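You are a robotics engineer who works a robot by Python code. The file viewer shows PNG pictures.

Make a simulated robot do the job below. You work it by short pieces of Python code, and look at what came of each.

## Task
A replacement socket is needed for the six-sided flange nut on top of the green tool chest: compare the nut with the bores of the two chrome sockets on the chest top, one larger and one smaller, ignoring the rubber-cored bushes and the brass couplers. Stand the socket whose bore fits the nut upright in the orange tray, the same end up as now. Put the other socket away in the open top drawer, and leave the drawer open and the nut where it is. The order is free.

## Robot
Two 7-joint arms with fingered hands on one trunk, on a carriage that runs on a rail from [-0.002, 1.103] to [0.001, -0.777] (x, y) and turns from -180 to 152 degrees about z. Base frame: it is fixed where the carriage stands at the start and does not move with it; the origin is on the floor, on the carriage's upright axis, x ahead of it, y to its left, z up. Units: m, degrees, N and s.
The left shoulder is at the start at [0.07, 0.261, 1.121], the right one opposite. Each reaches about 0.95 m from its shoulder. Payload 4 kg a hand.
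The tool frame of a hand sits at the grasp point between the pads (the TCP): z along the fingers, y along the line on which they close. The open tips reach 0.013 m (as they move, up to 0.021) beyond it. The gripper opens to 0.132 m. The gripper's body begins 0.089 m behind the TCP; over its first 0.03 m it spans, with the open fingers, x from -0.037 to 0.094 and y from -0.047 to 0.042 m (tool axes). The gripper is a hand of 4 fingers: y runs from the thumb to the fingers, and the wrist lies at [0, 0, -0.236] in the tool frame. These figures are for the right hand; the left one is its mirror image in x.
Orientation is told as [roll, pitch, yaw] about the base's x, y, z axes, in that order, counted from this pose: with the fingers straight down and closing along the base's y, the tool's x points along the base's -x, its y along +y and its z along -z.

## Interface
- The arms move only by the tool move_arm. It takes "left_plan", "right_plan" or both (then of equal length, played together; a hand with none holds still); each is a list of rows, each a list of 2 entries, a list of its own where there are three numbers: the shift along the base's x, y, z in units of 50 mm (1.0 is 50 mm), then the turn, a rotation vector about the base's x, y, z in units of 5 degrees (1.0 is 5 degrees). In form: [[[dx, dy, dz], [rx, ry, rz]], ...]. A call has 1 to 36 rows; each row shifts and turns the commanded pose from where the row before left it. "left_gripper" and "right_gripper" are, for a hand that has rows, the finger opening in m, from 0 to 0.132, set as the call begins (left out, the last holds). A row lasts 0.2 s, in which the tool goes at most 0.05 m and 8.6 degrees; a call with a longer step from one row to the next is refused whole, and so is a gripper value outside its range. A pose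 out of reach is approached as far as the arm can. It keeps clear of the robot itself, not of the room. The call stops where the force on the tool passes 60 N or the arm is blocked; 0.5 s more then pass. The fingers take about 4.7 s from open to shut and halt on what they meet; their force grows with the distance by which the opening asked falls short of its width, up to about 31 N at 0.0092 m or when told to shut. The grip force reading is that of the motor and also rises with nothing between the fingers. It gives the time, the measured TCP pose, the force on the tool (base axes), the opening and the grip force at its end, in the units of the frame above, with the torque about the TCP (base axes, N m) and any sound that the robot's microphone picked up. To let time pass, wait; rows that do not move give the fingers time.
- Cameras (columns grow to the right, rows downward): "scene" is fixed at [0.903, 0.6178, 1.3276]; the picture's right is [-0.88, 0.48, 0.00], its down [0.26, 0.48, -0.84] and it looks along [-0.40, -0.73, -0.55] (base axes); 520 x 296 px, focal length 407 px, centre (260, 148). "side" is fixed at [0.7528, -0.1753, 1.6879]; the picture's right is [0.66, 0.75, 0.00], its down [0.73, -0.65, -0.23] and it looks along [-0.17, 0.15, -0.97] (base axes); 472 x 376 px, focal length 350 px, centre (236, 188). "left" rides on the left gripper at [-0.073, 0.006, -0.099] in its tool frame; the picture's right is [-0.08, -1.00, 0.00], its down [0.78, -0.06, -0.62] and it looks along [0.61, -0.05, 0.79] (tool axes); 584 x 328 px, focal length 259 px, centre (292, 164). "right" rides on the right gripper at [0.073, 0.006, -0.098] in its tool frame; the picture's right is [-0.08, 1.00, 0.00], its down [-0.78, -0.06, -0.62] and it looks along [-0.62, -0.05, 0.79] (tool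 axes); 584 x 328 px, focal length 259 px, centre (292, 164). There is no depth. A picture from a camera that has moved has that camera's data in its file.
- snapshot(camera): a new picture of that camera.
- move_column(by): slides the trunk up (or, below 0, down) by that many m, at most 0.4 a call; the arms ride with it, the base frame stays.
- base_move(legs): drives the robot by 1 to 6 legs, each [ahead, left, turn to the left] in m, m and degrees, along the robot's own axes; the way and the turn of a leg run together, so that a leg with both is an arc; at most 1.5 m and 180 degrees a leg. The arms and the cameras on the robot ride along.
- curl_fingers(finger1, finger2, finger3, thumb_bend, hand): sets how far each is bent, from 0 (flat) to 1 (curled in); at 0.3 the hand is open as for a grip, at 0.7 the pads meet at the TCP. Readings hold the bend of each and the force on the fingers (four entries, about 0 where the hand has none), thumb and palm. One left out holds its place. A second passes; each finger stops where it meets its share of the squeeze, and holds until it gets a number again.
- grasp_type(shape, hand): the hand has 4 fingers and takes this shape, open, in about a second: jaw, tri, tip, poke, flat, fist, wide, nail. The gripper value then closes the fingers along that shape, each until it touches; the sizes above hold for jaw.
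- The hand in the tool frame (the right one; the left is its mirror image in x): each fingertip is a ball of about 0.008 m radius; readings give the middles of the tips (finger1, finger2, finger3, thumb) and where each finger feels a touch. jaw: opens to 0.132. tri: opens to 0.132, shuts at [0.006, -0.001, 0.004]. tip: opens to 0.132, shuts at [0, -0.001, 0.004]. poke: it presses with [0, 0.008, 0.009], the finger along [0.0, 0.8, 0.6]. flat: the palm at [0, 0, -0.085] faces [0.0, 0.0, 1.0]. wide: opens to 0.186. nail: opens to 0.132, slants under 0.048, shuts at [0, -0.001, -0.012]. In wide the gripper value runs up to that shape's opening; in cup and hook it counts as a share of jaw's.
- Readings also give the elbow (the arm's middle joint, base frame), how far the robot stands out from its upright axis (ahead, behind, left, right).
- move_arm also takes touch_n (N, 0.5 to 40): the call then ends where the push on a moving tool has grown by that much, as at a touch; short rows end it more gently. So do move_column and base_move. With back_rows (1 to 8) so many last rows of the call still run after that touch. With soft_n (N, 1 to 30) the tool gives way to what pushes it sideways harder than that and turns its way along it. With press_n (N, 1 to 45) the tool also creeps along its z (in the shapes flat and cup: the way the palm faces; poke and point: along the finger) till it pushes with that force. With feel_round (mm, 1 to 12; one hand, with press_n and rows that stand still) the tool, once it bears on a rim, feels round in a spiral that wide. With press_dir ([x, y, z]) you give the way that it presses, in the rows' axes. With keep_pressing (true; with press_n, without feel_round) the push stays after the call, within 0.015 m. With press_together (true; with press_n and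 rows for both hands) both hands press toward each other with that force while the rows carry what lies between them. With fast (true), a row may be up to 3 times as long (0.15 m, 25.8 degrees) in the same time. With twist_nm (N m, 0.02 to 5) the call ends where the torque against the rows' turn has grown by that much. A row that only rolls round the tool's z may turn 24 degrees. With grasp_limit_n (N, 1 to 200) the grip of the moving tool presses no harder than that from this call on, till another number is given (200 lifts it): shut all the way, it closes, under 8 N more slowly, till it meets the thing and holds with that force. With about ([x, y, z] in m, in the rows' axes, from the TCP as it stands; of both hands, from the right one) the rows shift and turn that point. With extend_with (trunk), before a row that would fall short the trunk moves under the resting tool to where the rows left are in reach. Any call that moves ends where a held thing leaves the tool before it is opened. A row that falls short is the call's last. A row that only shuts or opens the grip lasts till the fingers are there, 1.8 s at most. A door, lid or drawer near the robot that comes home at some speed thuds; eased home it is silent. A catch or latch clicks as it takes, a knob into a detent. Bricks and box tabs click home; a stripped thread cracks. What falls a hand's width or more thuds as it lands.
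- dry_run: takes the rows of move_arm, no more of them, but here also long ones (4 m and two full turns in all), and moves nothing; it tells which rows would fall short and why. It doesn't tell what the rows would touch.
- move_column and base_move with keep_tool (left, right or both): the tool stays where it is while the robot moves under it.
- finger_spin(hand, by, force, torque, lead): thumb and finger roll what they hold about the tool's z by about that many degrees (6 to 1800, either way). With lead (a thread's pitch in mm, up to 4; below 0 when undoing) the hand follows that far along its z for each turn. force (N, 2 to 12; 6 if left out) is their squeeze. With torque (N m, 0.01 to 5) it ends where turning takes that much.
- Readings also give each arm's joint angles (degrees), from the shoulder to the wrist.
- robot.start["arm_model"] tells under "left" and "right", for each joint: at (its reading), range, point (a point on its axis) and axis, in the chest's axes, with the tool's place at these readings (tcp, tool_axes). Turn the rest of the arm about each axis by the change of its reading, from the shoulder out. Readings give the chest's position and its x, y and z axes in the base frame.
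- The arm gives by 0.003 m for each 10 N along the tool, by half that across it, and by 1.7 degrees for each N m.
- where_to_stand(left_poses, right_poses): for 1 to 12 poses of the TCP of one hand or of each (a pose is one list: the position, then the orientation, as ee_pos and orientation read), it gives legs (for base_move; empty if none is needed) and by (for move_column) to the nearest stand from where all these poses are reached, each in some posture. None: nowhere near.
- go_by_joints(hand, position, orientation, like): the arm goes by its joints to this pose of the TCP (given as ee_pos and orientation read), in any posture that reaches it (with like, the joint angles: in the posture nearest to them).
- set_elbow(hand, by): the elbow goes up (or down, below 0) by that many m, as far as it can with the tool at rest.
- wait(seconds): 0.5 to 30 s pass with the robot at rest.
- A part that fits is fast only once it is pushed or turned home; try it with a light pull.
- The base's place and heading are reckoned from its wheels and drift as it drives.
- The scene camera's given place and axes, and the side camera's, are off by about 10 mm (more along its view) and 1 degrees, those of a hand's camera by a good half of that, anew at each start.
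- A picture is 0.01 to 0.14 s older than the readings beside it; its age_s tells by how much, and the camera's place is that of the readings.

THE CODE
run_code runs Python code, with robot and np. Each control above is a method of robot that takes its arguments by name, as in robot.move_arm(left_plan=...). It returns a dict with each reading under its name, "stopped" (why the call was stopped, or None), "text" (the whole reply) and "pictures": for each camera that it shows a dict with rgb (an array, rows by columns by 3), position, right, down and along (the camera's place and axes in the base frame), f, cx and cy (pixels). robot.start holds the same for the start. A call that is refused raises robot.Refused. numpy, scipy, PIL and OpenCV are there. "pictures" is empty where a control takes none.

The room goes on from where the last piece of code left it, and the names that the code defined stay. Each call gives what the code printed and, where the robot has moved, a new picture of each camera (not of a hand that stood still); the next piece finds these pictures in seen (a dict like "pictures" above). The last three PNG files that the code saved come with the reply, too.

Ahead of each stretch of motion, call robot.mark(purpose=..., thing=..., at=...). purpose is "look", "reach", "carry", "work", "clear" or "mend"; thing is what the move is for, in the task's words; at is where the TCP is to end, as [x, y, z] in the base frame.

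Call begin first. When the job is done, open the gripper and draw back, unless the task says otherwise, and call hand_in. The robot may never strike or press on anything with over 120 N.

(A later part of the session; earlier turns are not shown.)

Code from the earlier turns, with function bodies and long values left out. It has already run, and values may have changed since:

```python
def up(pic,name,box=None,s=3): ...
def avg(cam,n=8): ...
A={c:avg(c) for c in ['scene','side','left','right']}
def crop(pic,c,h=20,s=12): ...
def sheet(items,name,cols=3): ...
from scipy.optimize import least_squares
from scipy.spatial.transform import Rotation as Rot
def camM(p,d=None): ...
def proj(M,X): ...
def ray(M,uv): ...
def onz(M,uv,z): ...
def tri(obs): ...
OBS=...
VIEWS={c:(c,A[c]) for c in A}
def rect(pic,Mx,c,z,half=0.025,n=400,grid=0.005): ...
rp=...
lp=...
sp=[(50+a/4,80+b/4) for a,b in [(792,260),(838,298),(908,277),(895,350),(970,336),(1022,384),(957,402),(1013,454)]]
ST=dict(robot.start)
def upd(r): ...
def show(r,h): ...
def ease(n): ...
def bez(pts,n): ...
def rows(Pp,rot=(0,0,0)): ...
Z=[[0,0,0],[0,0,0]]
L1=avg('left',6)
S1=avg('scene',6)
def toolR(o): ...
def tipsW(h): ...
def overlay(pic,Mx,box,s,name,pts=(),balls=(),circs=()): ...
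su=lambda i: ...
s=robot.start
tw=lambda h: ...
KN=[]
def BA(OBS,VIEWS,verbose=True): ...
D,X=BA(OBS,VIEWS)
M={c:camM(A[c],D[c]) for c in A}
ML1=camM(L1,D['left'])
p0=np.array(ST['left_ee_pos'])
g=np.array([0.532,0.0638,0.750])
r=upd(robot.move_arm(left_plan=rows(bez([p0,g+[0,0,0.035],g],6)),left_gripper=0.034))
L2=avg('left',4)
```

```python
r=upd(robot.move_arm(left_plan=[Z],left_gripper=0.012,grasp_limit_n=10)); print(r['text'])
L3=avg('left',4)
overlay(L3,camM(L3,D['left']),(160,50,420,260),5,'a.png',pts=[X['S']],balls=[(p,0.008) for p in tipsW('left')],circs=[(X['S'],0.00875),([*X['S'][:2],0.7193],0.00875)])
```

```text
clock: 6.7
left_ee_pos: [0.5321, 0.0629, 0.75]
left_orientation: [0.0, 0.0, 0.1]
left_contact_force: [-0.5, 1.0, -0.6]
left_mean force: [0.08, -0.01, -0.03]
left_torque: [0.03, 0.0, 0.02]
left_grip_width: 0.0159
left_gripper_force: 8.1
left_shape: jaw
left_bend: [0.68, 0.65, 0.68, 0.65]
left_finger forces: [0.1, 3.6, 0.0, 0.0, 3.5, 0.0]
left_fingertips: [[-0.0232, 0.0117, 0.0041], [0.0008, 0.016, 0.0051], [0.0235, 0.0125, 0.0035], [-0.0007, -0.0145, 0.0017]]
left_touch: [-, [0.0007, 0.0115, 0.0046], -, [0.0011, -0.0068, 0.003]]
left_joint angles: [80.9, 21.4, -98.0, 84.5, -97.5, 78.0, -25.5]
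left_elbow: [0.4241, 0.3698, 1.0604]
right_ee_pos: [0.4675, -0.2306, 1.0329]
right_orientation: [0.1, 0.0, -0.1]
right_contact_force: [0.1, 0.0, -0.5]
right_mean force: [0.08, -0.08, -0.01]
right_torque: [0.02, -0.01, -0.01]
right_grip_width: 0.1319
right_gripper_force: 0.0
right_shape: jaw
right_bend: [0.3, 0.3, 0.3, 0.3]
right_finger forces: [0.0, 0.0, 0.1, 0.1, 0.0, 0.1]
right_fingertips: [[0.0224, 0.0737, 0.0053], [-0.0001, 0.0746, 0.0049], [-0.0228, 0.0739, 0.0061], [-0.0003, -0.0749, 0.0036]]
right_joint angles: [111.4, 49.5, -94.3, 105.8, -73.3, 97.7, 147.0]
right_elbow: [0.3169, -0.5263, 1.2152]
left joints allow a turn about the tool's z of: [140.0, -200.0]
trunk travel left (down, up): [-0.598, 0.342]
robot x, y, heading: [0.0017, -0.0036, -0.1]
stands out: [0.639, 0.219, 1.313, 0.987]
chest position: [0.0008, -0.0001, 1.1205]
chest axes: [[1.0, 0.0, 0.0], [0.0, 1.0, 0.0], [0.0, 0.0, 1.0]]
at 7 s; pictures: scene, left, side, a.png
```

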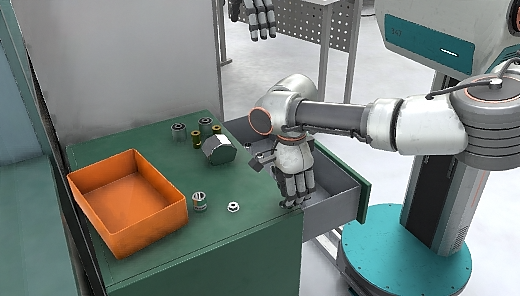

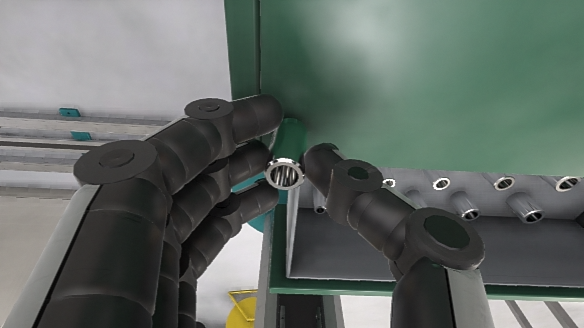

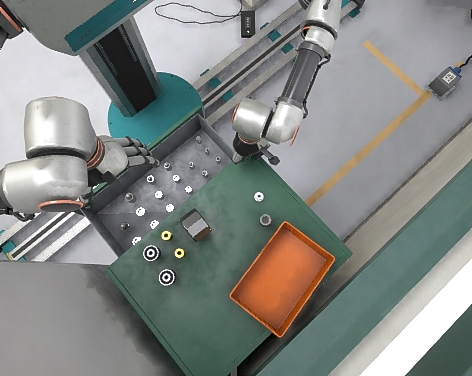

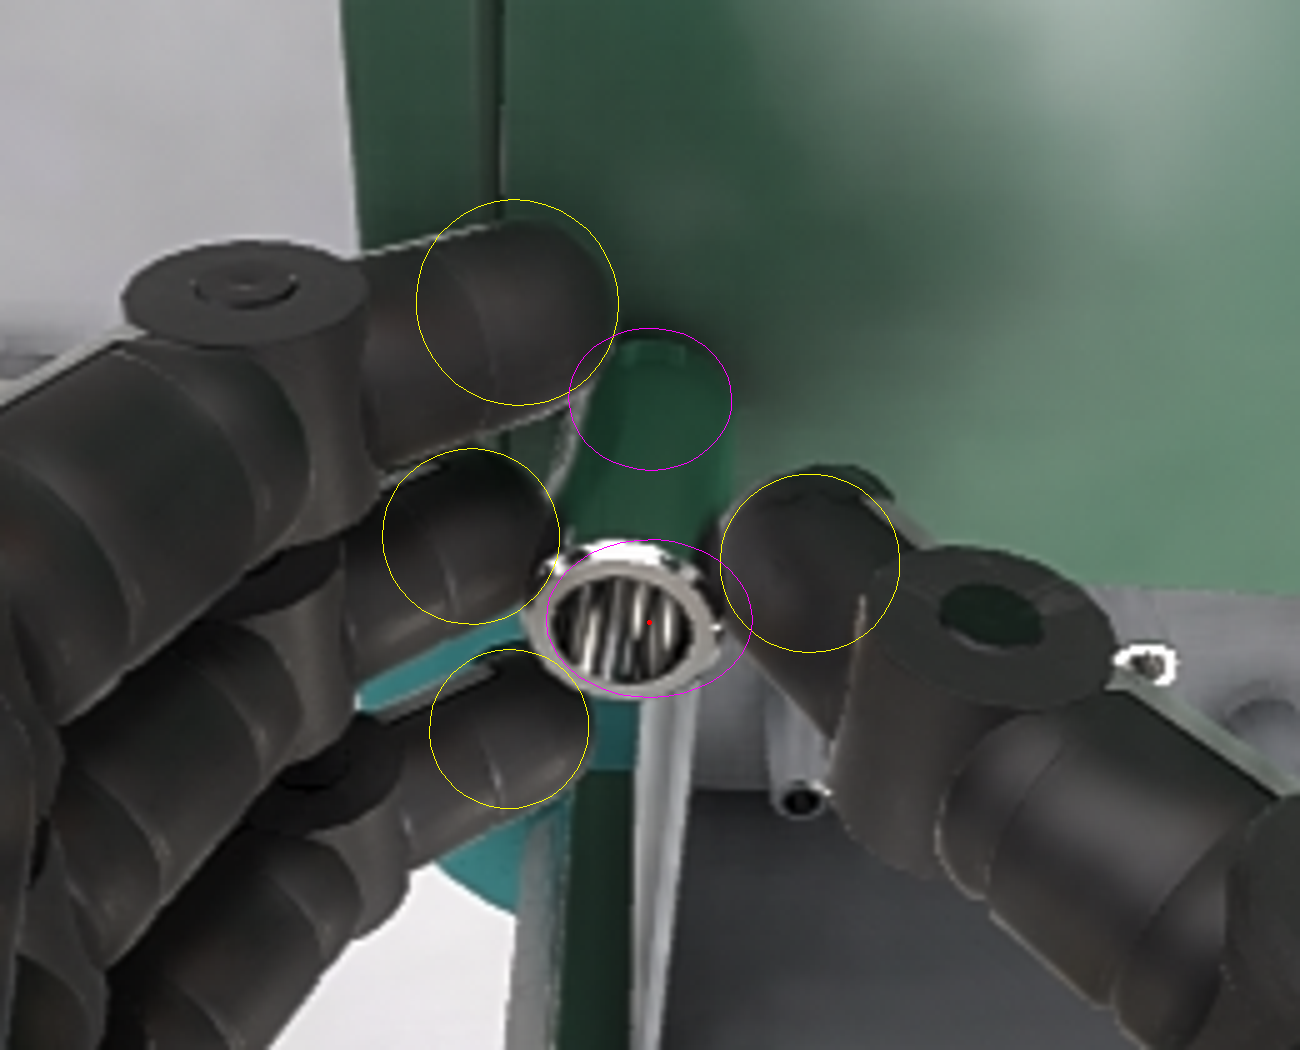

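```python
p0=np.array(ST['left_ee_pos']); g=np.array([0.364,-0.056,0.665])
robot.mark(purpose='carry',thing='smaller chrome socket, into the open top drawer',at=[0.364,-0.056,0.609])
Pp=bez([p0,p0+[0,0,0.07],[0.39,-0.04,0.81],g+[0,0,0.11],g],14); print(np.round(Pp,3))
r=upd(robot.move_arm(left_plan=rows(Pp,(3,0,0)))); show(r,'left'); print(r.get('left_touch'))
L4=avg('left',4); ML4=camM(L4,D['left'])
DSW=[onz(M['side'],su(i),X['s6'][2])+[0.003,0.001,0] for i in range(len(rp))]
overlay(L4,ML4,(140,0,440,240),4,'a.png',pts=DSW,circs=[([0.364,-0.054,0.578],0.00875)])
```

```text
[[ 0.532  0.063  0.75 ]
 [ 0.532  0.063  0.754]
 [ 0.529  0.061  0.765]
 [ 0.52   0.054  0.779]
 [ 0.502  0.041  0.79 ]
 [ 0.478  0.024  0.796]
 [ 0.451  0.005  0.796]
 [ 0.423 -0.015  0.79 ]
 [ 0.397 -0.033  0.775]
 [ 0.379 -0.046  0.751]
 [ 0.369 -0.053  0.724]
 [ 0.365 -0.055  0.699]
 [ 0.364 -0.056  0.681]
 [ 0.364 -0.056  0.669]
 [ 0.364 -0.056  0.665]]
stopped None
clock 10.0
left_ee_pos [0.3632, -0.0557, 0.6668]
left_orientation [2.9, 0.1, 0.1]
left_contact_force [0.2, 0.2, -0.3]
left_grip_width 0.0115
left_gripper_force 2.9
left_finger forces [0.0, 2.9, 0.1, 0.0, 3.1, 0.0]
left_fingertips [[-0.023, 0.0109, 0.0052], [-0.0002, 0.016, 0.0056], [0.0241, 0.0115, 0.0054], [-0.0003, -0.0162, 0.0049]]
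left_joint angles [72.8, 1.9, -106.5, 91.4, -108.0, 77.0, 4.6]
left_elbow [0.424, 0.2433, 1.0028]
chest position [0.0008, -0.0001, 1.1207]
[None, [0.0006, 0.0094, 0.0061], None, [0.0003, -0.0075, 0.0034]]
at 10 s; pictures: scene, left, side, a.png
```

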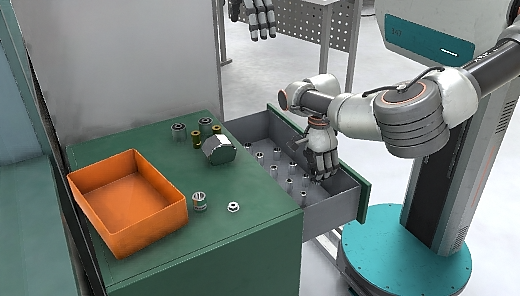

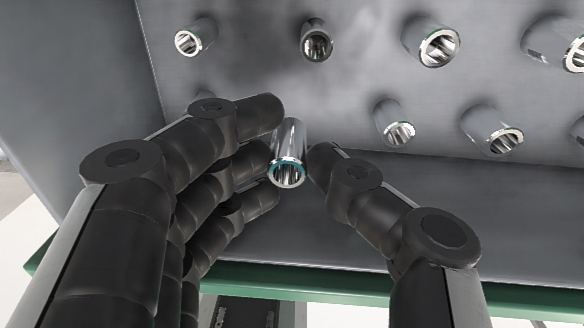

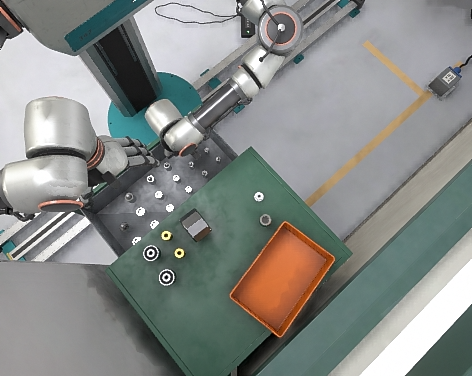

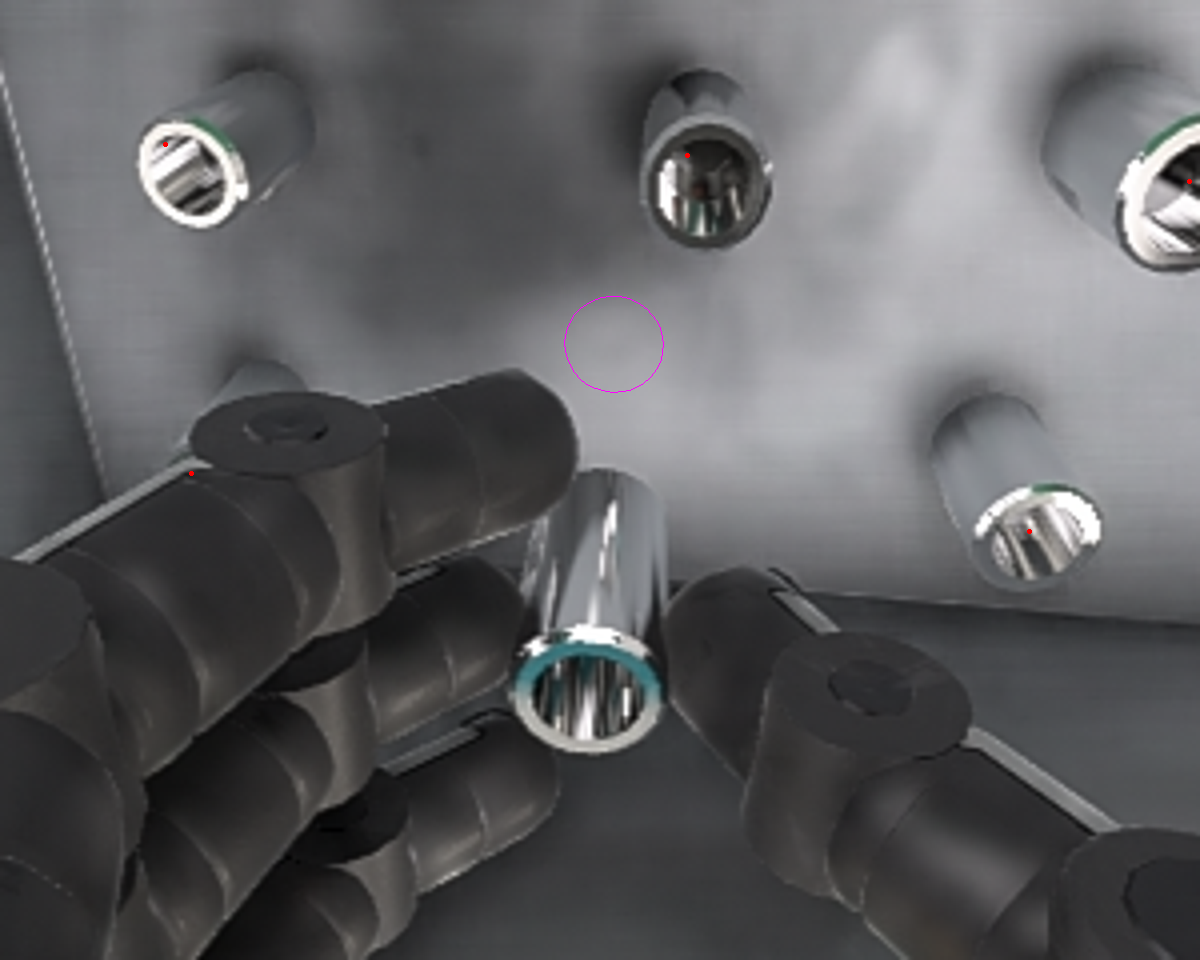

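```python
VIEWS['l4']=('left',L4); VIEWS['l2']=('left',L2)
q=lambda a,b:(140+a/4,b/4)
OBS['s4']['l4']=q(191,176); OBS['s6']['l4']=(440,47.5)
OBS['s5']={'side':su(5),'left':lp[2],'l4':q(709,185)}
OBS['s11']={'side':su(11),'left':lp[7],'l4':q(1038,540),'l1':(453.5,184.5)}
OBS['s6'].pop('left'); OBS['s6'].pop('scene')
for n in ['s5','s6','s11']:
    Xx=tri([(camM(VIEWS[v][1],D[VIEWS[v][0]]),uv) for v,uv in OBS[n].items() if v!='left'])
    for c,l in (('left',lp),('scene',sp)):
        d=[np.linalg.norm(proj(M[c],Xx)-u) for u in l]; print(n,c,np.argmin(d),round(min(d),2)); OBS[n][c]=l[int(np.argmin(d))]
OBS['s10']['l2']=(160+801/5,50+799/5); OBS['s4']['l2']=(160+849/5,50+664/5); OBS['S']['l2']=(160+658/5,50+621/5)
D,X=BA(OBS,VIEWS)
M={c:camM(A[c],D[c]) for c in A}; ML4=camM(L4,D['left'])
overlay(L4,ML4,(140,0,480,200),4,'a.png',circs=[(X[n],rr) for n,rr in [('s4',.0068),('s5',.008),('s6',.01),('s11',.0095)]]+[([*X[n][:2],0.578],rr) for n,rr in [('s4',.0068),('s5',.008),('s6',.01),('s11',.0095),('s10',.007)]])
print(onz(ML4,q(900,598),0.578),onz(ML4,(300,267),0.683))
```

```text
s5 left 2 4.18
s5 scene 7 3.33
s6 left 3 0.03
s6 scene 6 0.01
s11 left 8 8.56
s11 scene 4 5.42
cost 3831.421101554694 210
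[[-0.0092 -0.011  -0.0061 -0.0256  0.0118  0.0351]
 [-0.001  -0.0117  0.0045 -0.0119 -0.0051  0.028 ]
 [ 0.0082  0.0029  0.0041  0.0351 -0.0408  0.0475]
 [ 0.0038  0.003   0.0003  0.0041 -0.0159  0.0095]]
L [ 0.6986 -0.0339  0.7533] [0.0009 0.0009 0.0013]
N [0.6354 0.0016 0.7286] [0.0007 0.0011 0.0015]
S [0.5292 0.0594 0.7544] [0.0006 0.0005 0.0008]
c1 [0.5114 0.0931 0.7148] [0.0008 0.0007 0.0013]
c2 [ 0.5014 -0.4434  0.7153] [0.0015 0.0017 0.0016]
c3 [ 0.9158 -0.4538  0.7153] [0.0023 0.0026 0.0016]
b1 [ 0.5583 -0.315   0.7582] [0.001  0.001  0.0015]
b2 [ 0.6329 -0.3248  0.7584] [0.0012 0.0011 0.0015]
k1 [ 0.5519 -0.256   0.7646] [0.0009 0.0009 0.0014]
k2 [ 0.6097 -0.2599  0.7648] [0.001  0.0009 0.0014]
t1 [ 0.7772 -0.2347  0.7892] [0.0016 0.0015 0.0016]
t2 [ 0.7379 -0.0062  0.7898] [0.0015 0.0018 0.0018]
t3 [0.8912 0.0193 0.7894] [0.0016 0.002  0.0018]
t4 [ 0.9297 -0.2103  0.7886] [0.0017 0.0018 0.0018]
d1 [0.31   0.0604 0.6741] [0.002 0.001 0.002]
d2 [ 0.3055 -0.3952  0.6743] [0.0025 0.0025 0.0022]
df2 [ 0.2956 -0.3937  0.5583] [0.0024 0.0033 0.0036]
s0 [0.4441 0.0146 0.5964] [0.002  0.0008 0.0041]
s4 [0.3962 0.0078 0.598 ] [0.0006 0.0006 0.0009]
s10 [0.3477 0.0181 0.6008] [0.0021 0.0007 0.0024]
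s6 [ 0.3982 -0.1393  0.5963] [0.0007 0.0008 0.0015]
s5 [ 0.3946 -0.0706  0.5856] [0.0006 0.0006 0.0015]
s11 [ 0.3825 -0.1071  0.6695] [0.0009 0.0008 0.0014]
[ 0.31503214 -0.11739263  0.578     ] [ 0.3052737  -0.06673693  0.683     ]
at 10 s; pictures: a.png
```

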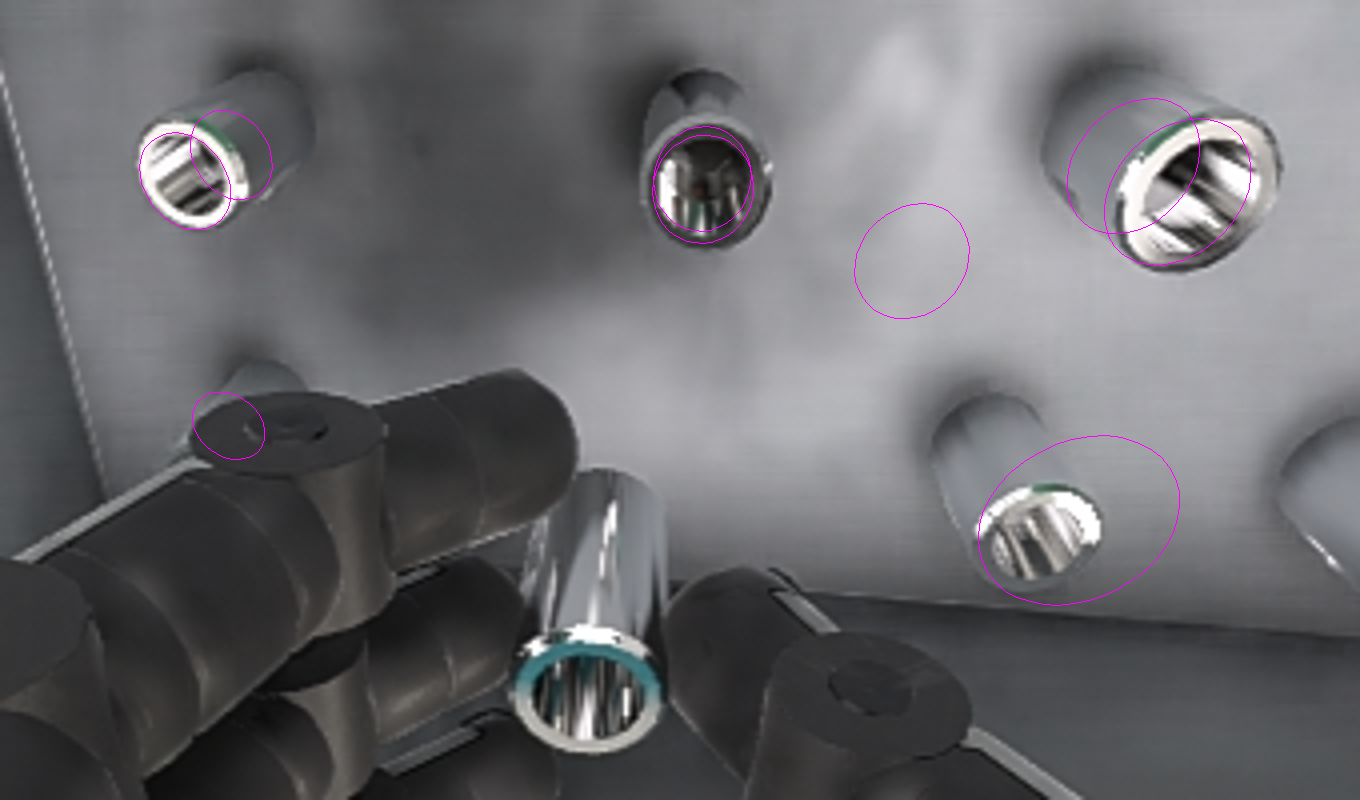

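```python
OBS['s11']={'side':su(11),'left':lp[7],'scene':sp[5],'l4':q(1038,540)}
OBS['s6']['l4']=q(1200,193)
D,X=BA(OBS,VIEWS)
M={c:camM(A[c],D[c]) for c in A}; ML4=camM(L4,D['left'])
for n in ['S','s4','s5','s6','s10','s11']:
    print(n,{v:np.round(proj(camM(VIEWS[v][1],D[VIEWS[v][0]]),X[n])-uv,1).tolist() for v,uv in OBS[n].items()})
overlay(L4,ML4,(140,0,480,200),4,'a.png',circs=[(X[n],rr) for n,rr in [('s4',.0075),('s5',.0095),('s6',.011),('s11',.0095)]]+[([*X[n][:2],0.578],rr) for n,rr in [('s4',.0075),('s5',.0095),('s6',.011),('s11',.0095),('s10',.0075)]])
print(onz(ML4,q(900,598),0.578),onz(ML4,(300,267),0.683))
```

```text
cost 27.594323523623927 208
[[-0.0031 -0.0015 -0.0044 -0.0155 -0.      0.0125]
 [ 0.0056  0.0017 -0.0059  0.0031 -0.0098  0.0022]
 [ 0.0009 -0.0033  0.008  -0.0001 -0.0047  0.01  ]
 [ 0.0016  0.0027 -0.0002 -0.0102 -0.0036 -0.0013]]
L [ 0.7021 -0.0289  0.755 ] [0.0009 0.0009 0.0013]
N [0.6392 0.0067 0.7295] [0.0007 0.0011 0.0015]
S [0.531  0.0622 0.7552] [0.0006 0.0005 0.0008]
c1 [0.5105 0.0928 0.7188] [0.0008 0.0007 0.0013]
c2 [ 0.5112 -0.4434  0.7186] [0.0015 0.0017 0.0016]
c3 [ 0.9266 -0.4454  0.7186] [0.0023 0.0026 0.0016]
b1 [ 0.5664 -0.3152  0.7577] [0.001  0.001  0.0015]
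b2 [ 0.642  -0.3237  0.7578] [0.0012 0.0011 0.0015]
k1 [ 0.5586 -0.2558  0.7646] [0.0009 0.0009 0.0014]
k2 [ 0.6172 -0.2586  0.7647] [0.001  0.0009 0.0014]
t1 [ 0.7859 -0.2295  0.7893] [0.0016 0.0015 0.0016]
t2 [ 7.406e-01 -3.000e-04  7.899e-01] [0.0015 0.0019 0.0018]
t3 [0.893  0.03   0.7893] [0.0016 0.002  0.0018]
t4 [ 0.9378 -0.2009  0.7889] [0.0017 0.0018 0.0017]
d1 [0.3111 0.0514 0.6823] [0.002  0.0011 0.0019]
d2 [ 0.3168 -0.4004  0.6823] [0.0024 0.0025 0.0021]
df2 [ 0.3158 -0.3969  0.5777] [0.0023 0.0032 0.0034]
s0 [0.4434 0.0137 0.6052] [0.0019 0.0008 0.0036]
s4 [0.3937 0.0057 0.6053] [0.0006 0.0005 0.0009]
s10 [0.3462 0.0115 0.6066] [0.002  0.0007 0.0022]
s6 [ 0.4027 -0.1301  0.6071] [0.0006 0.0008 0.0014]
s5 [ 0.3981 -0.0657  0.6054] [0.0006 0.0005 0.0015]
s11 [ 0.3461 -0.1283  0.6026] [0.0012 0.001  0.002 ]
S {'scene': [-0.2, 0.5], 'side': [0.4, 0.1], 'right': [-0.2, 0.1], 'left': [-0.2, -0.2], 'l1': [0.8, 0.1], 'l2': [-0.5, 0.2]}
s4 {'side': [-0.5, -0.5], 'l1': [-0.0, 0.1], 'l4': [0.1, -0.2], 'l2': [-0.1, 0.0]}
s5 {'side': [-0.0, 0.4], 'left': [0.0, 0.1], 'l4': [-0.1, 0.0], 'scene': [0.0, -0.0]}
s6 {'side': [-0.1, 0.2], 'l1': [0.4, 0.4], 'l4': [-0.1, -0.0], 'left': [-0.3, -0.3], 'scene': [-0.2, 0.1]}
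s10 {'side': [0.0, -0.1], 'l1': [0.5, -0.1], 'l2': [-0.4, 0.0]}
s11 {'side': [0.1, 0.3], 'left': [0.2, 0.3], 'scene': [0.4, 0.0], 'l4': [-0.0, -0.1]}
[ 0.31563369 -0.11653866  0.578     ] [ 0.30908035 -0.06604635  0.683     ]
at 10 s; pictures: a.png
```

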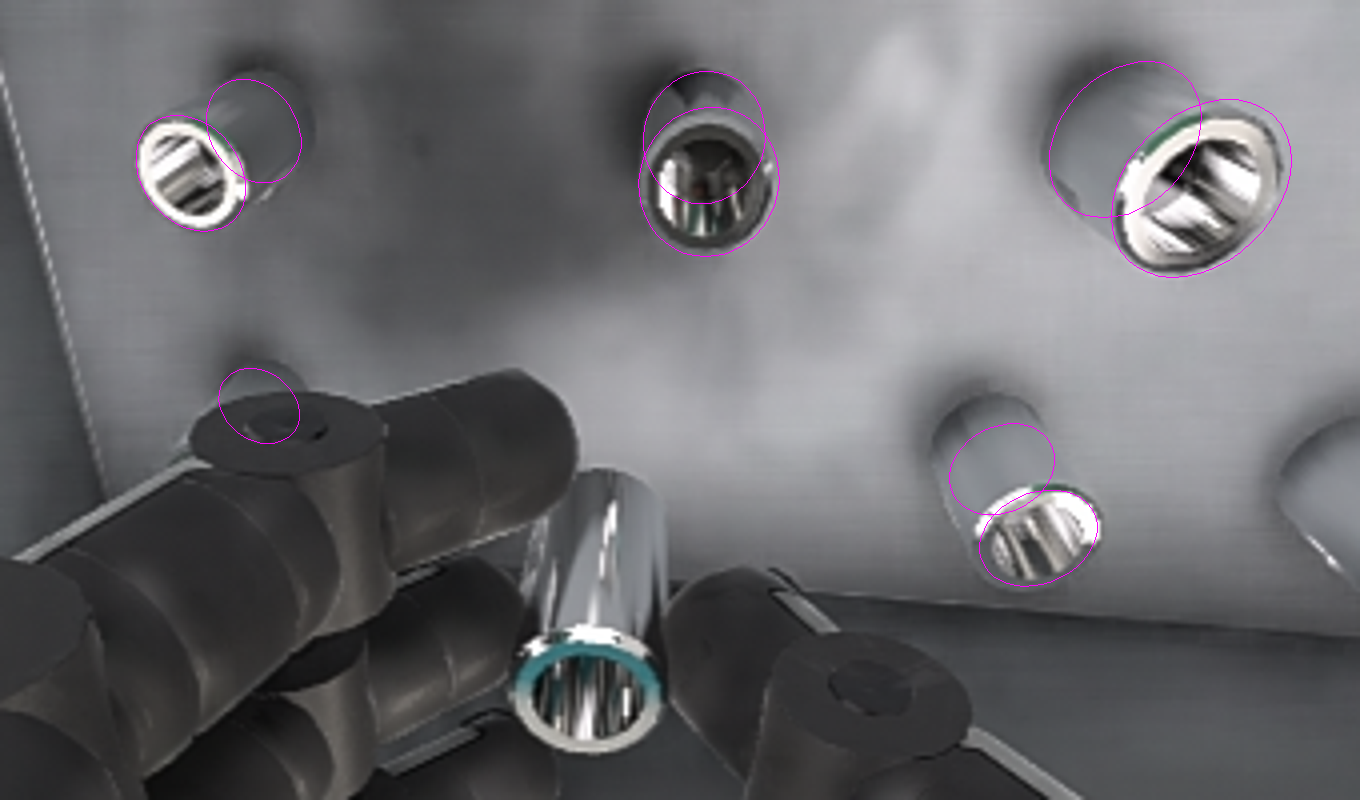

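```python
def intool(pic,pose,ori,uv,xt,cam='left'):
    t,d=ray(camM(pic,D[cam]),uv); R=toolR(ori); t=(t-np.array(pose))@R; d=d@R
    return t+d*(xt-t[0])/d[0]
po=ST['left_ee_pos'];oo=ST['left_orientation']
G={}
G['shut']=dict(f=[(0.012,0.005),intool(L4,po,oo,(211.5,106.5),-0.033)[1:],intool(L4,po,oo,(121.5,158),-0.034)[1:]],t=[(-0.017,0.004),intool(L4,po,oo,(357.5,172),-0.011)[1:],intool(L4,po,oo,(440,229),-0.012)[1:]])
p2=[0.5319,0.0628,0.7497];o2=[0,0,.1]
G['open']=dict(f=[(0.0255,0.005),intool(L2,p2,o2,(174,104),-0.033)[1:],intool(L2,p2,o2,(80,162),-0.034)[1:]],t=[(-0.027,0.004),intool(L2,p2,o2,(383,175),-0.011)[1:],intool(L2,p2,o2,(471,240),-0.012)[1:]])
print(G)
def clear(tcp,ori):
    R=toolR(ori); out={}
    for n,rr in [('s4',.0075),('s5',.009),('s6',.011),('s11',.01),('s10',.0075)]:
        best=1
        for g in G.values():
            for key,xs in (('f',(-.023,0,.023)),('t',(0,))):
                for x in xs:
                    for i in range(2):
                        for u in np.linspace(0,1,12):
                            yz=np.array(g[key][i])*(1-u)+np.array(g[key][i+1])*u
                            w=np.array(tcp)+R@np.array([x,*yz])
                            dh=max(np.linalg.norm(w[:2]-X[n][:2])-rr,0); dz=max(w[2]-0.607,0)
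                            best=min(best,np.hypot(dh,dz)-(0.0085+0.002*(i+u)))
        out[n]=round(float(best),4)
    return out
for t in [(0.363,-0.056),(0.362,-0.06),(0.359,-0.06),(0.359,-0.063),(0.361,-0.058)]:
    print(t,clear([*t,0.602],[2.9,0,0]))
```

```text
{'shut': {'f': [(0.012, 0.005), array([ 0.02587397, -0.01425813]), array([ 0.03831331, -0.04369528])], 't': [(-0.017, 0.004), array([-0.0251884 , -0.01611706]), array([-0.04418272, -0.04176642])]}, 'open': {'f': [(0.0255, 0.005), array([ 0.03837843, -0.01421694]), array([ 0.04675324, -0.04599519])], 't': [(-0.027, 0.004), array([-0.03373983, -0.01733292]), array([-0.05075047, -0.04556562])]}}
(0.363, -0.056) {'s4': 0.0105, 's5': 0.0076, 's6': 0.0342, 's11': 0.0213, 's10': 0.0151}
(0.362, -0.06) {'s4': 0.014, 's5': 0.0047, 's6': 0.0327, 's11': 0.018, 's10': 0.0188}
(0.359, -0.06) {'s4': 0.015, 's5': 0.0066, 's6': 0.035, 's11': 0.017, 's10': 0.0195}
(0.359, -0.063) {'s4': 0.0175, 's5': 0.0045, 's6': 0.0334, 's11': 0.0147, 's10': 0.0222}
(0.361, -0.058) {'s4': 0.0126, 's5': 0.0069, 's6': 0.0345, 's11': 0.0191, 's10': 0.0173}
at 10 s; pictures: none, as the robot has not moved
```

```python
p0=np.array(ST['left_ee_pos']); g=np.array([0.362,-0.055,0.617])
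r=upd(robot.move_arm(left_plan=rows(bez([p0,g+[0,0,0.02],g],5)))); print(r['stopped'],r['left_ee_pos'],r['left_contact_force'],r['left_finger forces'])
if r['stopped'] is None and abs(r['left_contact_force'][2])<2:
    n=int((r['left_ee_pos'][2]-0.596)/0.0015)
    r=upd(robot.move_arm(left_plan=[[[0,0,-0.03],[0,0,0]]]*n,touch_n=1.5)); show(r,'left'); print(r.get('left_touch'))
L5=avg('left',4)
overlay(L5,camM(L5,D['left']),(140,0,440,240),4,'a.png',pts=[X[n] for n in ['s4','s5','s6','s11']])
```

```text
None [0.3626, -0.0563, 0.618] [-1.1, 0.3, -0.7] [0.0, 2.1, 0.1, 0.0, 2.1, 0.1]
stopped None
clock 14.7
left_ee_pos [0.3613, -0.0568, 0.5948]
left_orientation [2.9, 0.1, 0.2]
left_contact_force [0.5, 0.7, 0.7]
left_grip_width 0.0114
left_gripper_force 0.4
left_finger forces [0.1, 0.5, 0.0, 0.0, 0.7, 0.0]
left_fingertips [[-0.023, 0.0127, 0.0056], [-0.0002, 0.0138, 0.0048], [0.0227, 0.0133, 0.0047], [0.0003, -0.0167, 0.0046]]
left_joint angles [66.5, 0.4, -110.2, 83.6, -112.6, 71.7, 1.7]
left_elbow [0.4074, 0.2354, 0.9618]
chest position [0.0008, -0.0001, 1.1207]
[None, [0.0022, 0.0073, 0.005], None, [0.0028, -0.0082, 0.0052]]
at 15 s; pictures: scene, left, side, a.png
```

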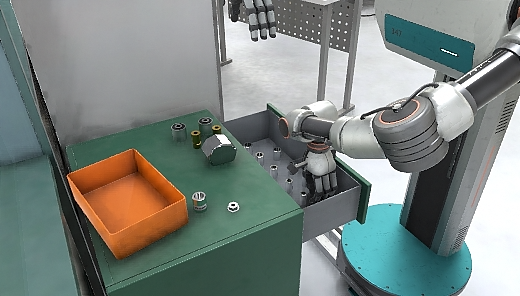

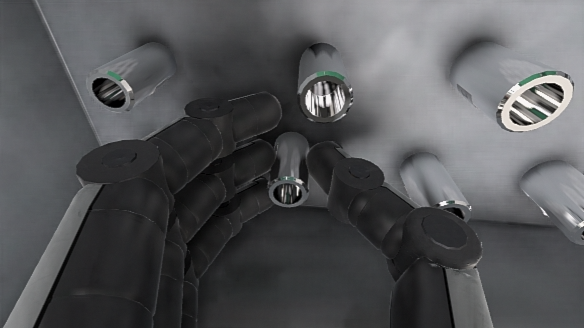

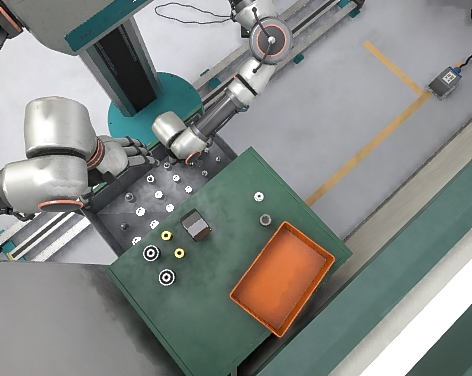

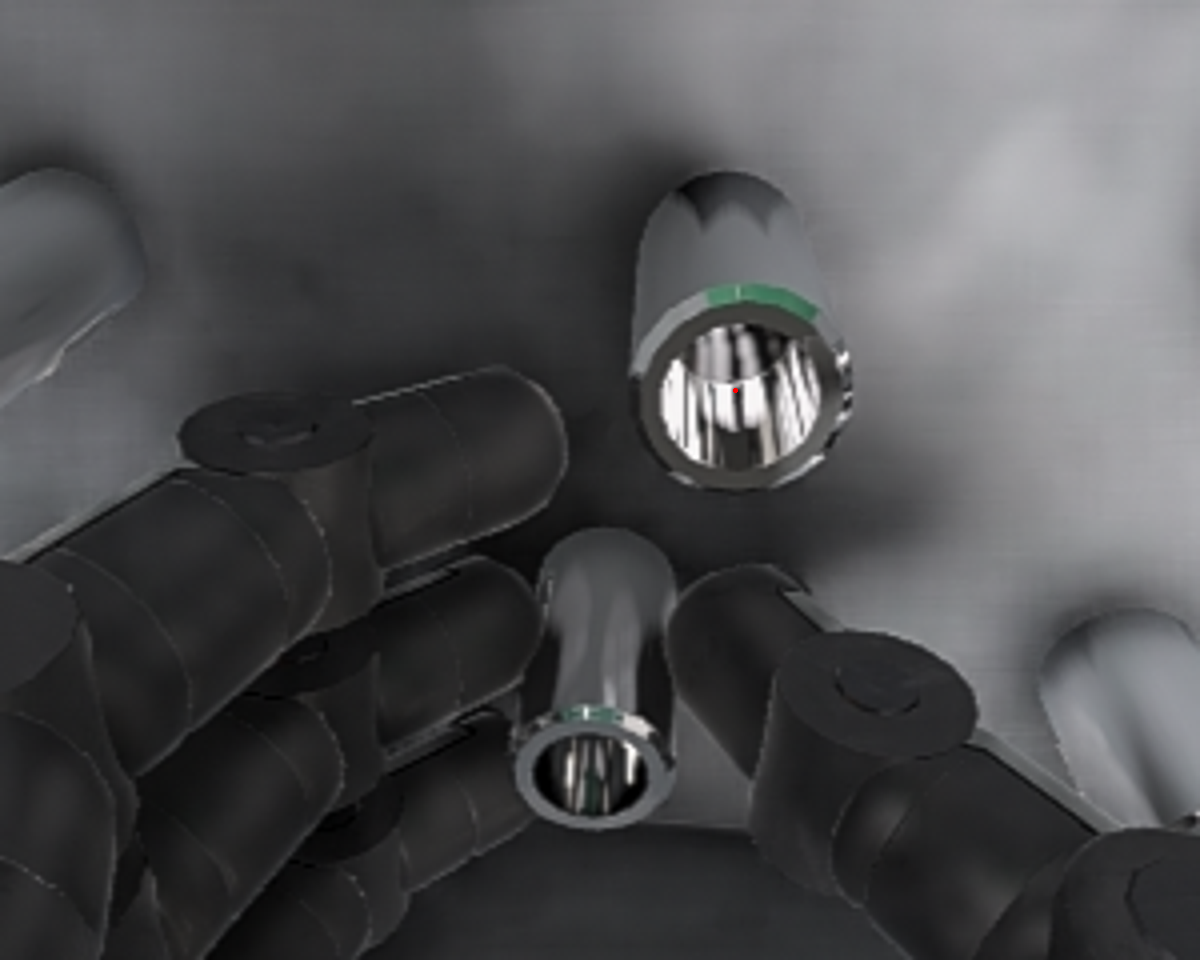

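```python
ML5=camM(L5,D['left'])
for zf in (0.569,0.571,0.573,0.575):
    top=onz(ML5,q(592,773),zf+0.0364); b=onz(ML5,q(608,528),zf); b5=onz(ML5,q(722,171),zf)
    print(zf,np.round(top,4),np.round(b-[0.0085,0,0],4),'s5 base',np.round(b5-[0.009,0,0],4))
top=onz(ML5,q(592,773),0.572+0.0364)
overlay(L5,ML5,(140,0,440,240),4,'a.png',circs=[(top,.0085),(top-[0,0,.0364],.0085),(X['s5'],.009),([*X['s5'][:2],.572],.009)])
print(clear(ST['left_ee_pos'],[2.9,0,0]))
```

```text
0.569 [ 0.3533 -0.0566  0.6054] [ 0.3537 -0.056   0.569 ] s5 base [ 0.3974 -0.0649  0.569 ]
0.571 [ 0.3553 -0.0566  0.6074] [ 0.3549 -0.056   0.571 ] s5 base [ 0.3979 -0.0648  0.571 ]
0.573 [ 0.3573 -0.0566  0.6094] [ 0.3561 -0.056   0.573 ] s5 base [ 0.3983 -0.0646  0.573 ]
0.575 [ 0.3592 -0.0566  0.6114] [ 0.3573 -0.056   0.575 ] s5 base [ 0.3988 -0.0645  0.575 ]
{'s4': 0.009, 's5': 0.0078, 's6': 0.0318, 's11': 0.016, 's10': 0.0139}
at 15 s; pictures: a.png
```

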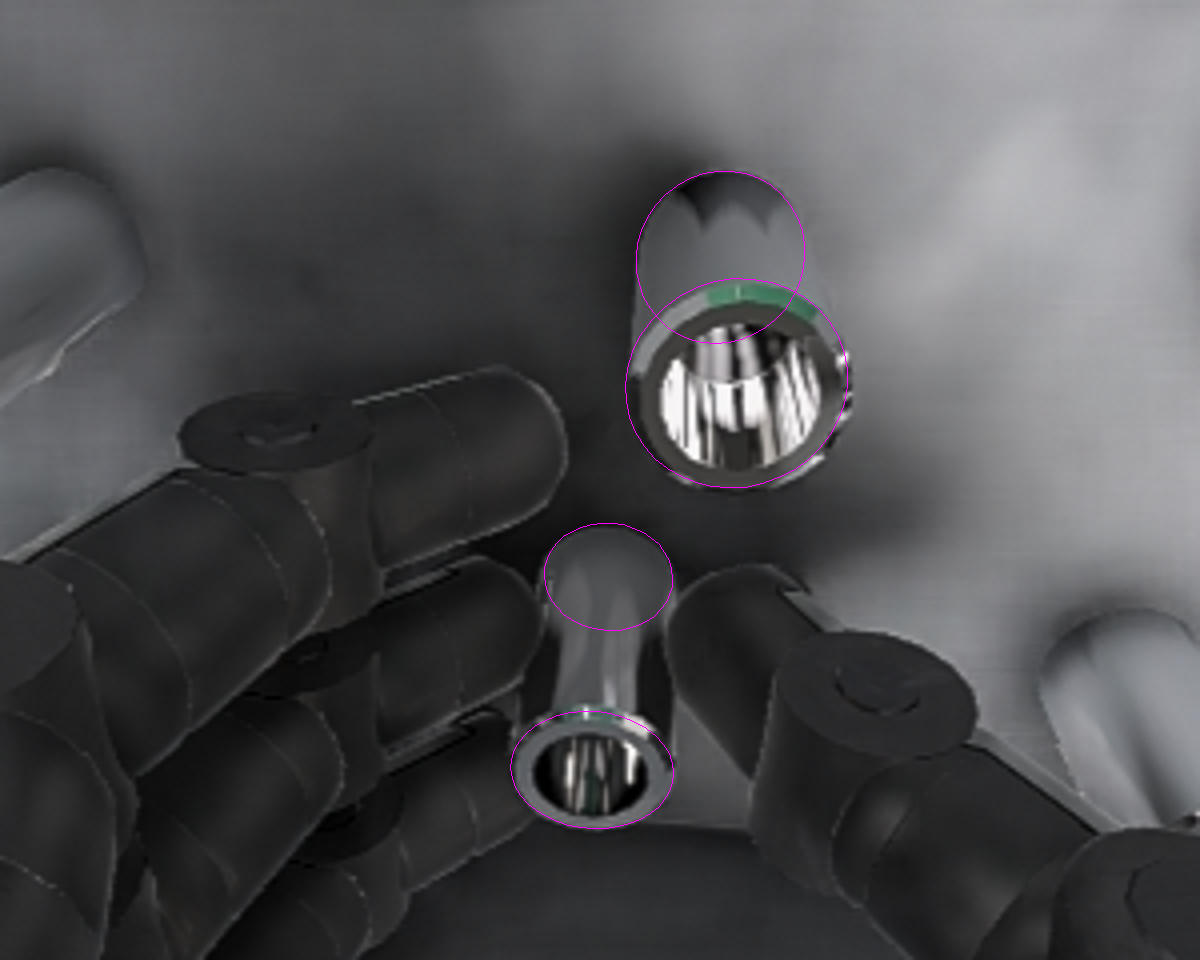

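```python
g=np.array([0.40,0.16,0.90])
robot.mark(purpose='clear',thing='smaller chrome socket',at=g.tolist())
r=upd(robot.move_arm(left_plan=[Z],left_gripper=0.033)); print(r['stopped'],r['left_grip_width'],r['left_finger forces'],r['left_fingertips'])
if r['left_grip_width']>0.027 and max(r['left_finger forces'])<0.4:
    p0=np.array(ST['left_ee_pos'])
    Pp=bez([p0,p0+[0,0,0.10],p0+[0,0,0.18],p0+[0,0,0.24],p0+[0,0.02,0.30],g],13); print(np.round(Pp,3))
    r=upd(robot.move_arm(left_plan=rows(Pp))); show(r,'left')
for ps in ([[0.702,-0.029,0.748,0,0,11]],[[0.825,-0.09,0.75,0,0,11],[0.825,-0.09,0.85,0,0,11]]):
    print(robot.where_to_stand(right_poses=ps)['text'])
S2=avg('scene',4); up(S2,'a.png',(210,90,380,240),6)
```

```text
None 0.0336 [0.0, 0.0, 0.1, 0.0, 0.1, 0.0] [[-0.0228, 0.0246, 0.0049], [0.0003, 0.0236, 0.0048], [0.0234, 0.0242, 0.0048], [-0.0009, -0.0257, 0.0026]]
[[ 0.361 -0.057  0.595]
 [ 0.361 -0.057  0.602]
 [ 0.361 -0.057  0.621]
 [ 0.361 -0.057  0.652]
 [ 0.361 -0.057  0.693]
 [ 0.361 -0.055  0.742]
 [ 0.362 -0.048  0.795]
 [ 0.366 -0.024  0.844]
 [ 0.373  0.018  0.875]
 [ 0.382  0.064  0.89 ]
 [ 0.389  0.104  0.896]
 [ 0.395  0.134  0.899]
 [ 0.399  0.153  0.9  ]
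 [ 0.4    0.16   0.9  ]]
Traceback (most recent call last):
  File "code18", line 8, in <module>
    r=upd(robot.move_arm(left_plan=rows(Pp))); show(r,'left')
          ~~~~~~~~~~~~~~^^^^^^^^^^^^^^^^^^^^
Refused: row 6 steps farther than a row can; nothing moved
at 16 s; pictures: scene, left, side
```

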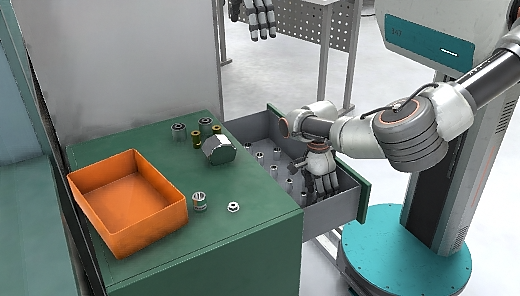

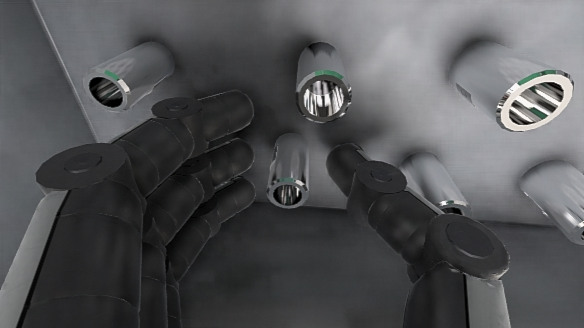

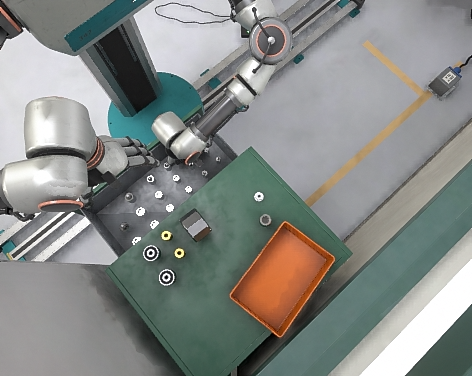

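```python
Pp=bez([p0,p0+[0,0,0.10],p0+[0,0,0.18],p0+[0,0,0.24],p0+[0,0.02,0.30],g],15)
r=upd(robot.move_arm(left_plan=rows(Pp))); show(r,'left')
for ps in ([[0.702,-0.029,0.748,0,0,11]],[[0.825,-0.09,0.75,0,0,11],[0.825,-0.09,0.85,0,0,11]],[[0.815,-0.08,0.75,0,0,11],[0.815,-0.08,0.85,0,0,11]]):
    print(robot.where_to_stand(right_poses=ps)['text'])
S2=avg('scene',4); up(S2,'a.png',(210,90,380,240),6)
```

```text
stopped None
clock 19.4
left_ee_pos [0.4019, 0.1619, 0.8994]
left_orientation [2.8, 0.0, 0.0]
left_contact_force [0.0, 0.4, -0.2]
left_grip_width 0.0336
left_gripper_force 0.0
left_finger forces [0.0, 0.0, 0.0, 0.1, 0.0, 0.0]
left_fingertips [[-0.0228, 0.0246, 0.0049], [0.0003, 0.0236, 0.0048], [0.0234, 0.0242, 0.0048], [-0.0009, -0.0257, 0.0026]]
left_joint angles [93.1, 40.8, -90.6, 119.8, -87.7, 92.8, -11.0]
left_elbow [0.3699, 0.4823, 1.1349]
chest position [-0.0001, -0.0001, 1.1189]
legs: [[0.0, 0.0, 30.0]]
by: 0.0
legs: [[0.0, 0.0, 60.0]]
by: 0.0
legs: [[0.0, 0.0, 60.0]]
by: 0.0
at 19 s; pictures: scene, left, side, a.png
```

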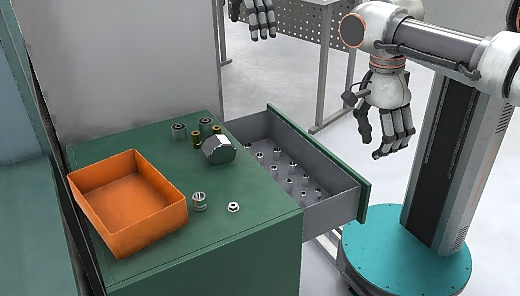

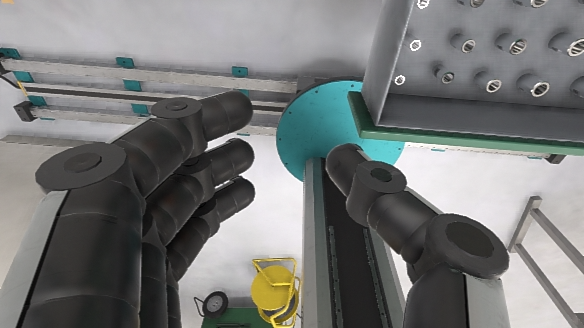

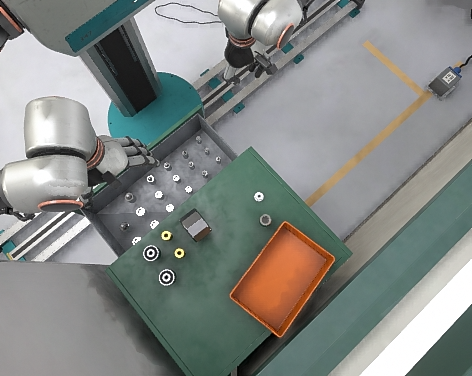

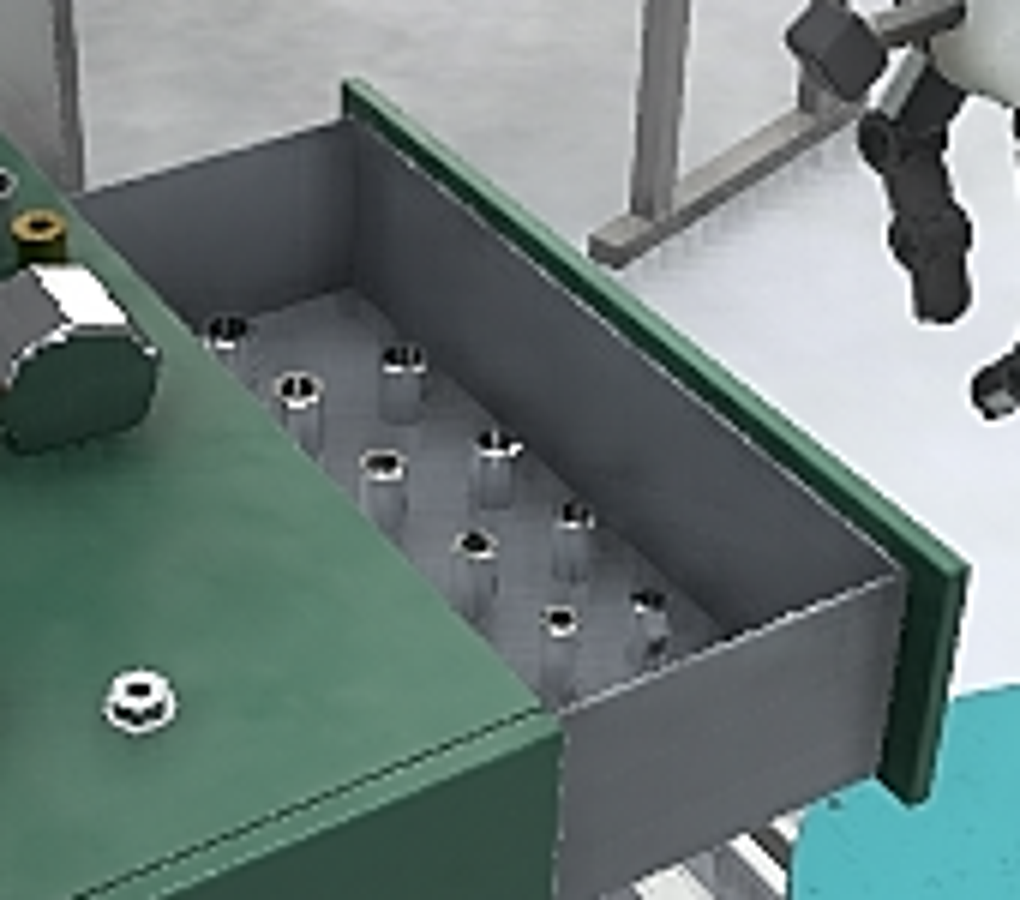

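```python
pr=np.array(ST['right_ee_pos'])
for th in (30,40,45,55):
    Rz=Rot.from_euler('z',-th,degrees=True)
    W=[Rz.apply(w) for w in ([0.702,-0.029,0.82],[0.702,-0.029,0.748],[0.702,-0.029,0.85],[0.835,-0.099,0.85],[0.835,-0.099,0.748])]
    plan=[];p=pr
    for i,w in enumerate(W):
        plan.append([((w-p)/.05).tolist(),[0,0,(11-th)/5 if i==0 else 0]]);p=w
    print(th,robot.dry_run(right_plan=plan)['text'])
# tray floor
fl=[tri([(M['scene'],(50+352/4,80+367/4)),(M['side'],(70+652/4,100+787/4))]),tri([(M['right'],(150+513/3,683/3)),(M['side'],(70+829/4,100+925/4))])]
print(fl, np.mean([X[k] for k in ['t1','t2','t3','t4']],0))
```

```text
30 every row is in reach
right fingertips at the last pose, as now bent (base frame): [[0.676, -0.427, 0.743], [0.698, -0.434, 0.743], [0.719, -0.442, 0.743], [0.649, -0.575, 0.744]]
40 every row is in reach
right fingertips at the last pose, as now bent (base frame): [[0.592, -0.538, 0.743], [0.612, -0.549, 0.743], [0.632, -0.56, 0.743], [0.539, -0.679, 0.744]]
45 every row is in reach
right fingertips at the last pose, as now bent (base frame): [[0.543, -0.587, 0.743], [0.562, -0.6, 0.743], [0.581, -0.613, 0.743], [0.478, -0.723, 0.744]]
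55 every row is in reach
right fingertips at the last pose, as now bent (base frame): [[0.433, -0.673, 0.743], [0.449, -0.689, 0.743], [0.466, -0.705, 0.743], [0.345, -0.796, 0.744]]
[array([ 0.79045217, -0.22769164,  0.7218243 ]), array([ 0.93421357, -0.19772978,  0.72508505])] [ 0.83934016 -0.10014544  0.78934963]
at 19 s; pictures: scene, side
```

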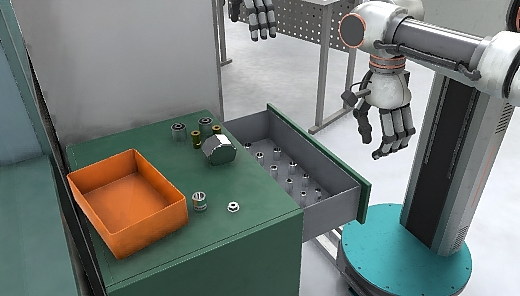

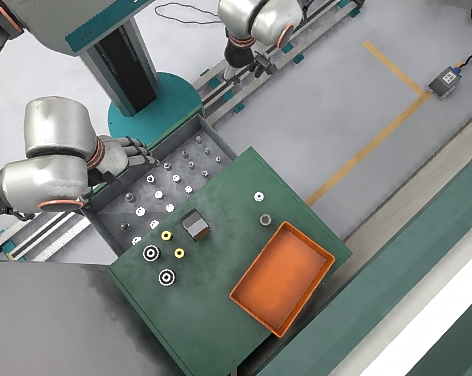

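```python
SD=avg('side',4)
up(S2,'a.png',(0,0,300,180),4); up(SD,'b.png',(0,80,260,376),4); up(A['right'],'c.png',(0,0,300,328),3)
def l2(Mx,uv):
    t,d=ray(Mx,uv); return t[:2],d[:2]/np.linalg.norm(d[:2])
def isect(a,b):
    s=np.linalg.solve(np.array([a[1],-b[1]]).T,b[0]-a[0]); return a[0]+s[0]*a[1]
for us,ud in [((224,120),(100,264.3)),((217,2),(3,263))]:
    print(isect(l2(M['scene'],us),l2(M['side'],ud)), isect(l2(M['right'],(5,48)),l2(M['side'],ud)),isect(l2(M['right'],(5,48)),l2(M['scene'],us)))
```

```text
[ 0.42897041 -0.50627265] [ 0.4414654 -0.4936495] [ 0.43946382 -0.48158023]
[ 0.41299511 -0.53476265] [ 0.44306715 -0.50330787] [ 0.43843395 -0.47537021]
at 19 s; pictures: a.png, b.png, c.png
```

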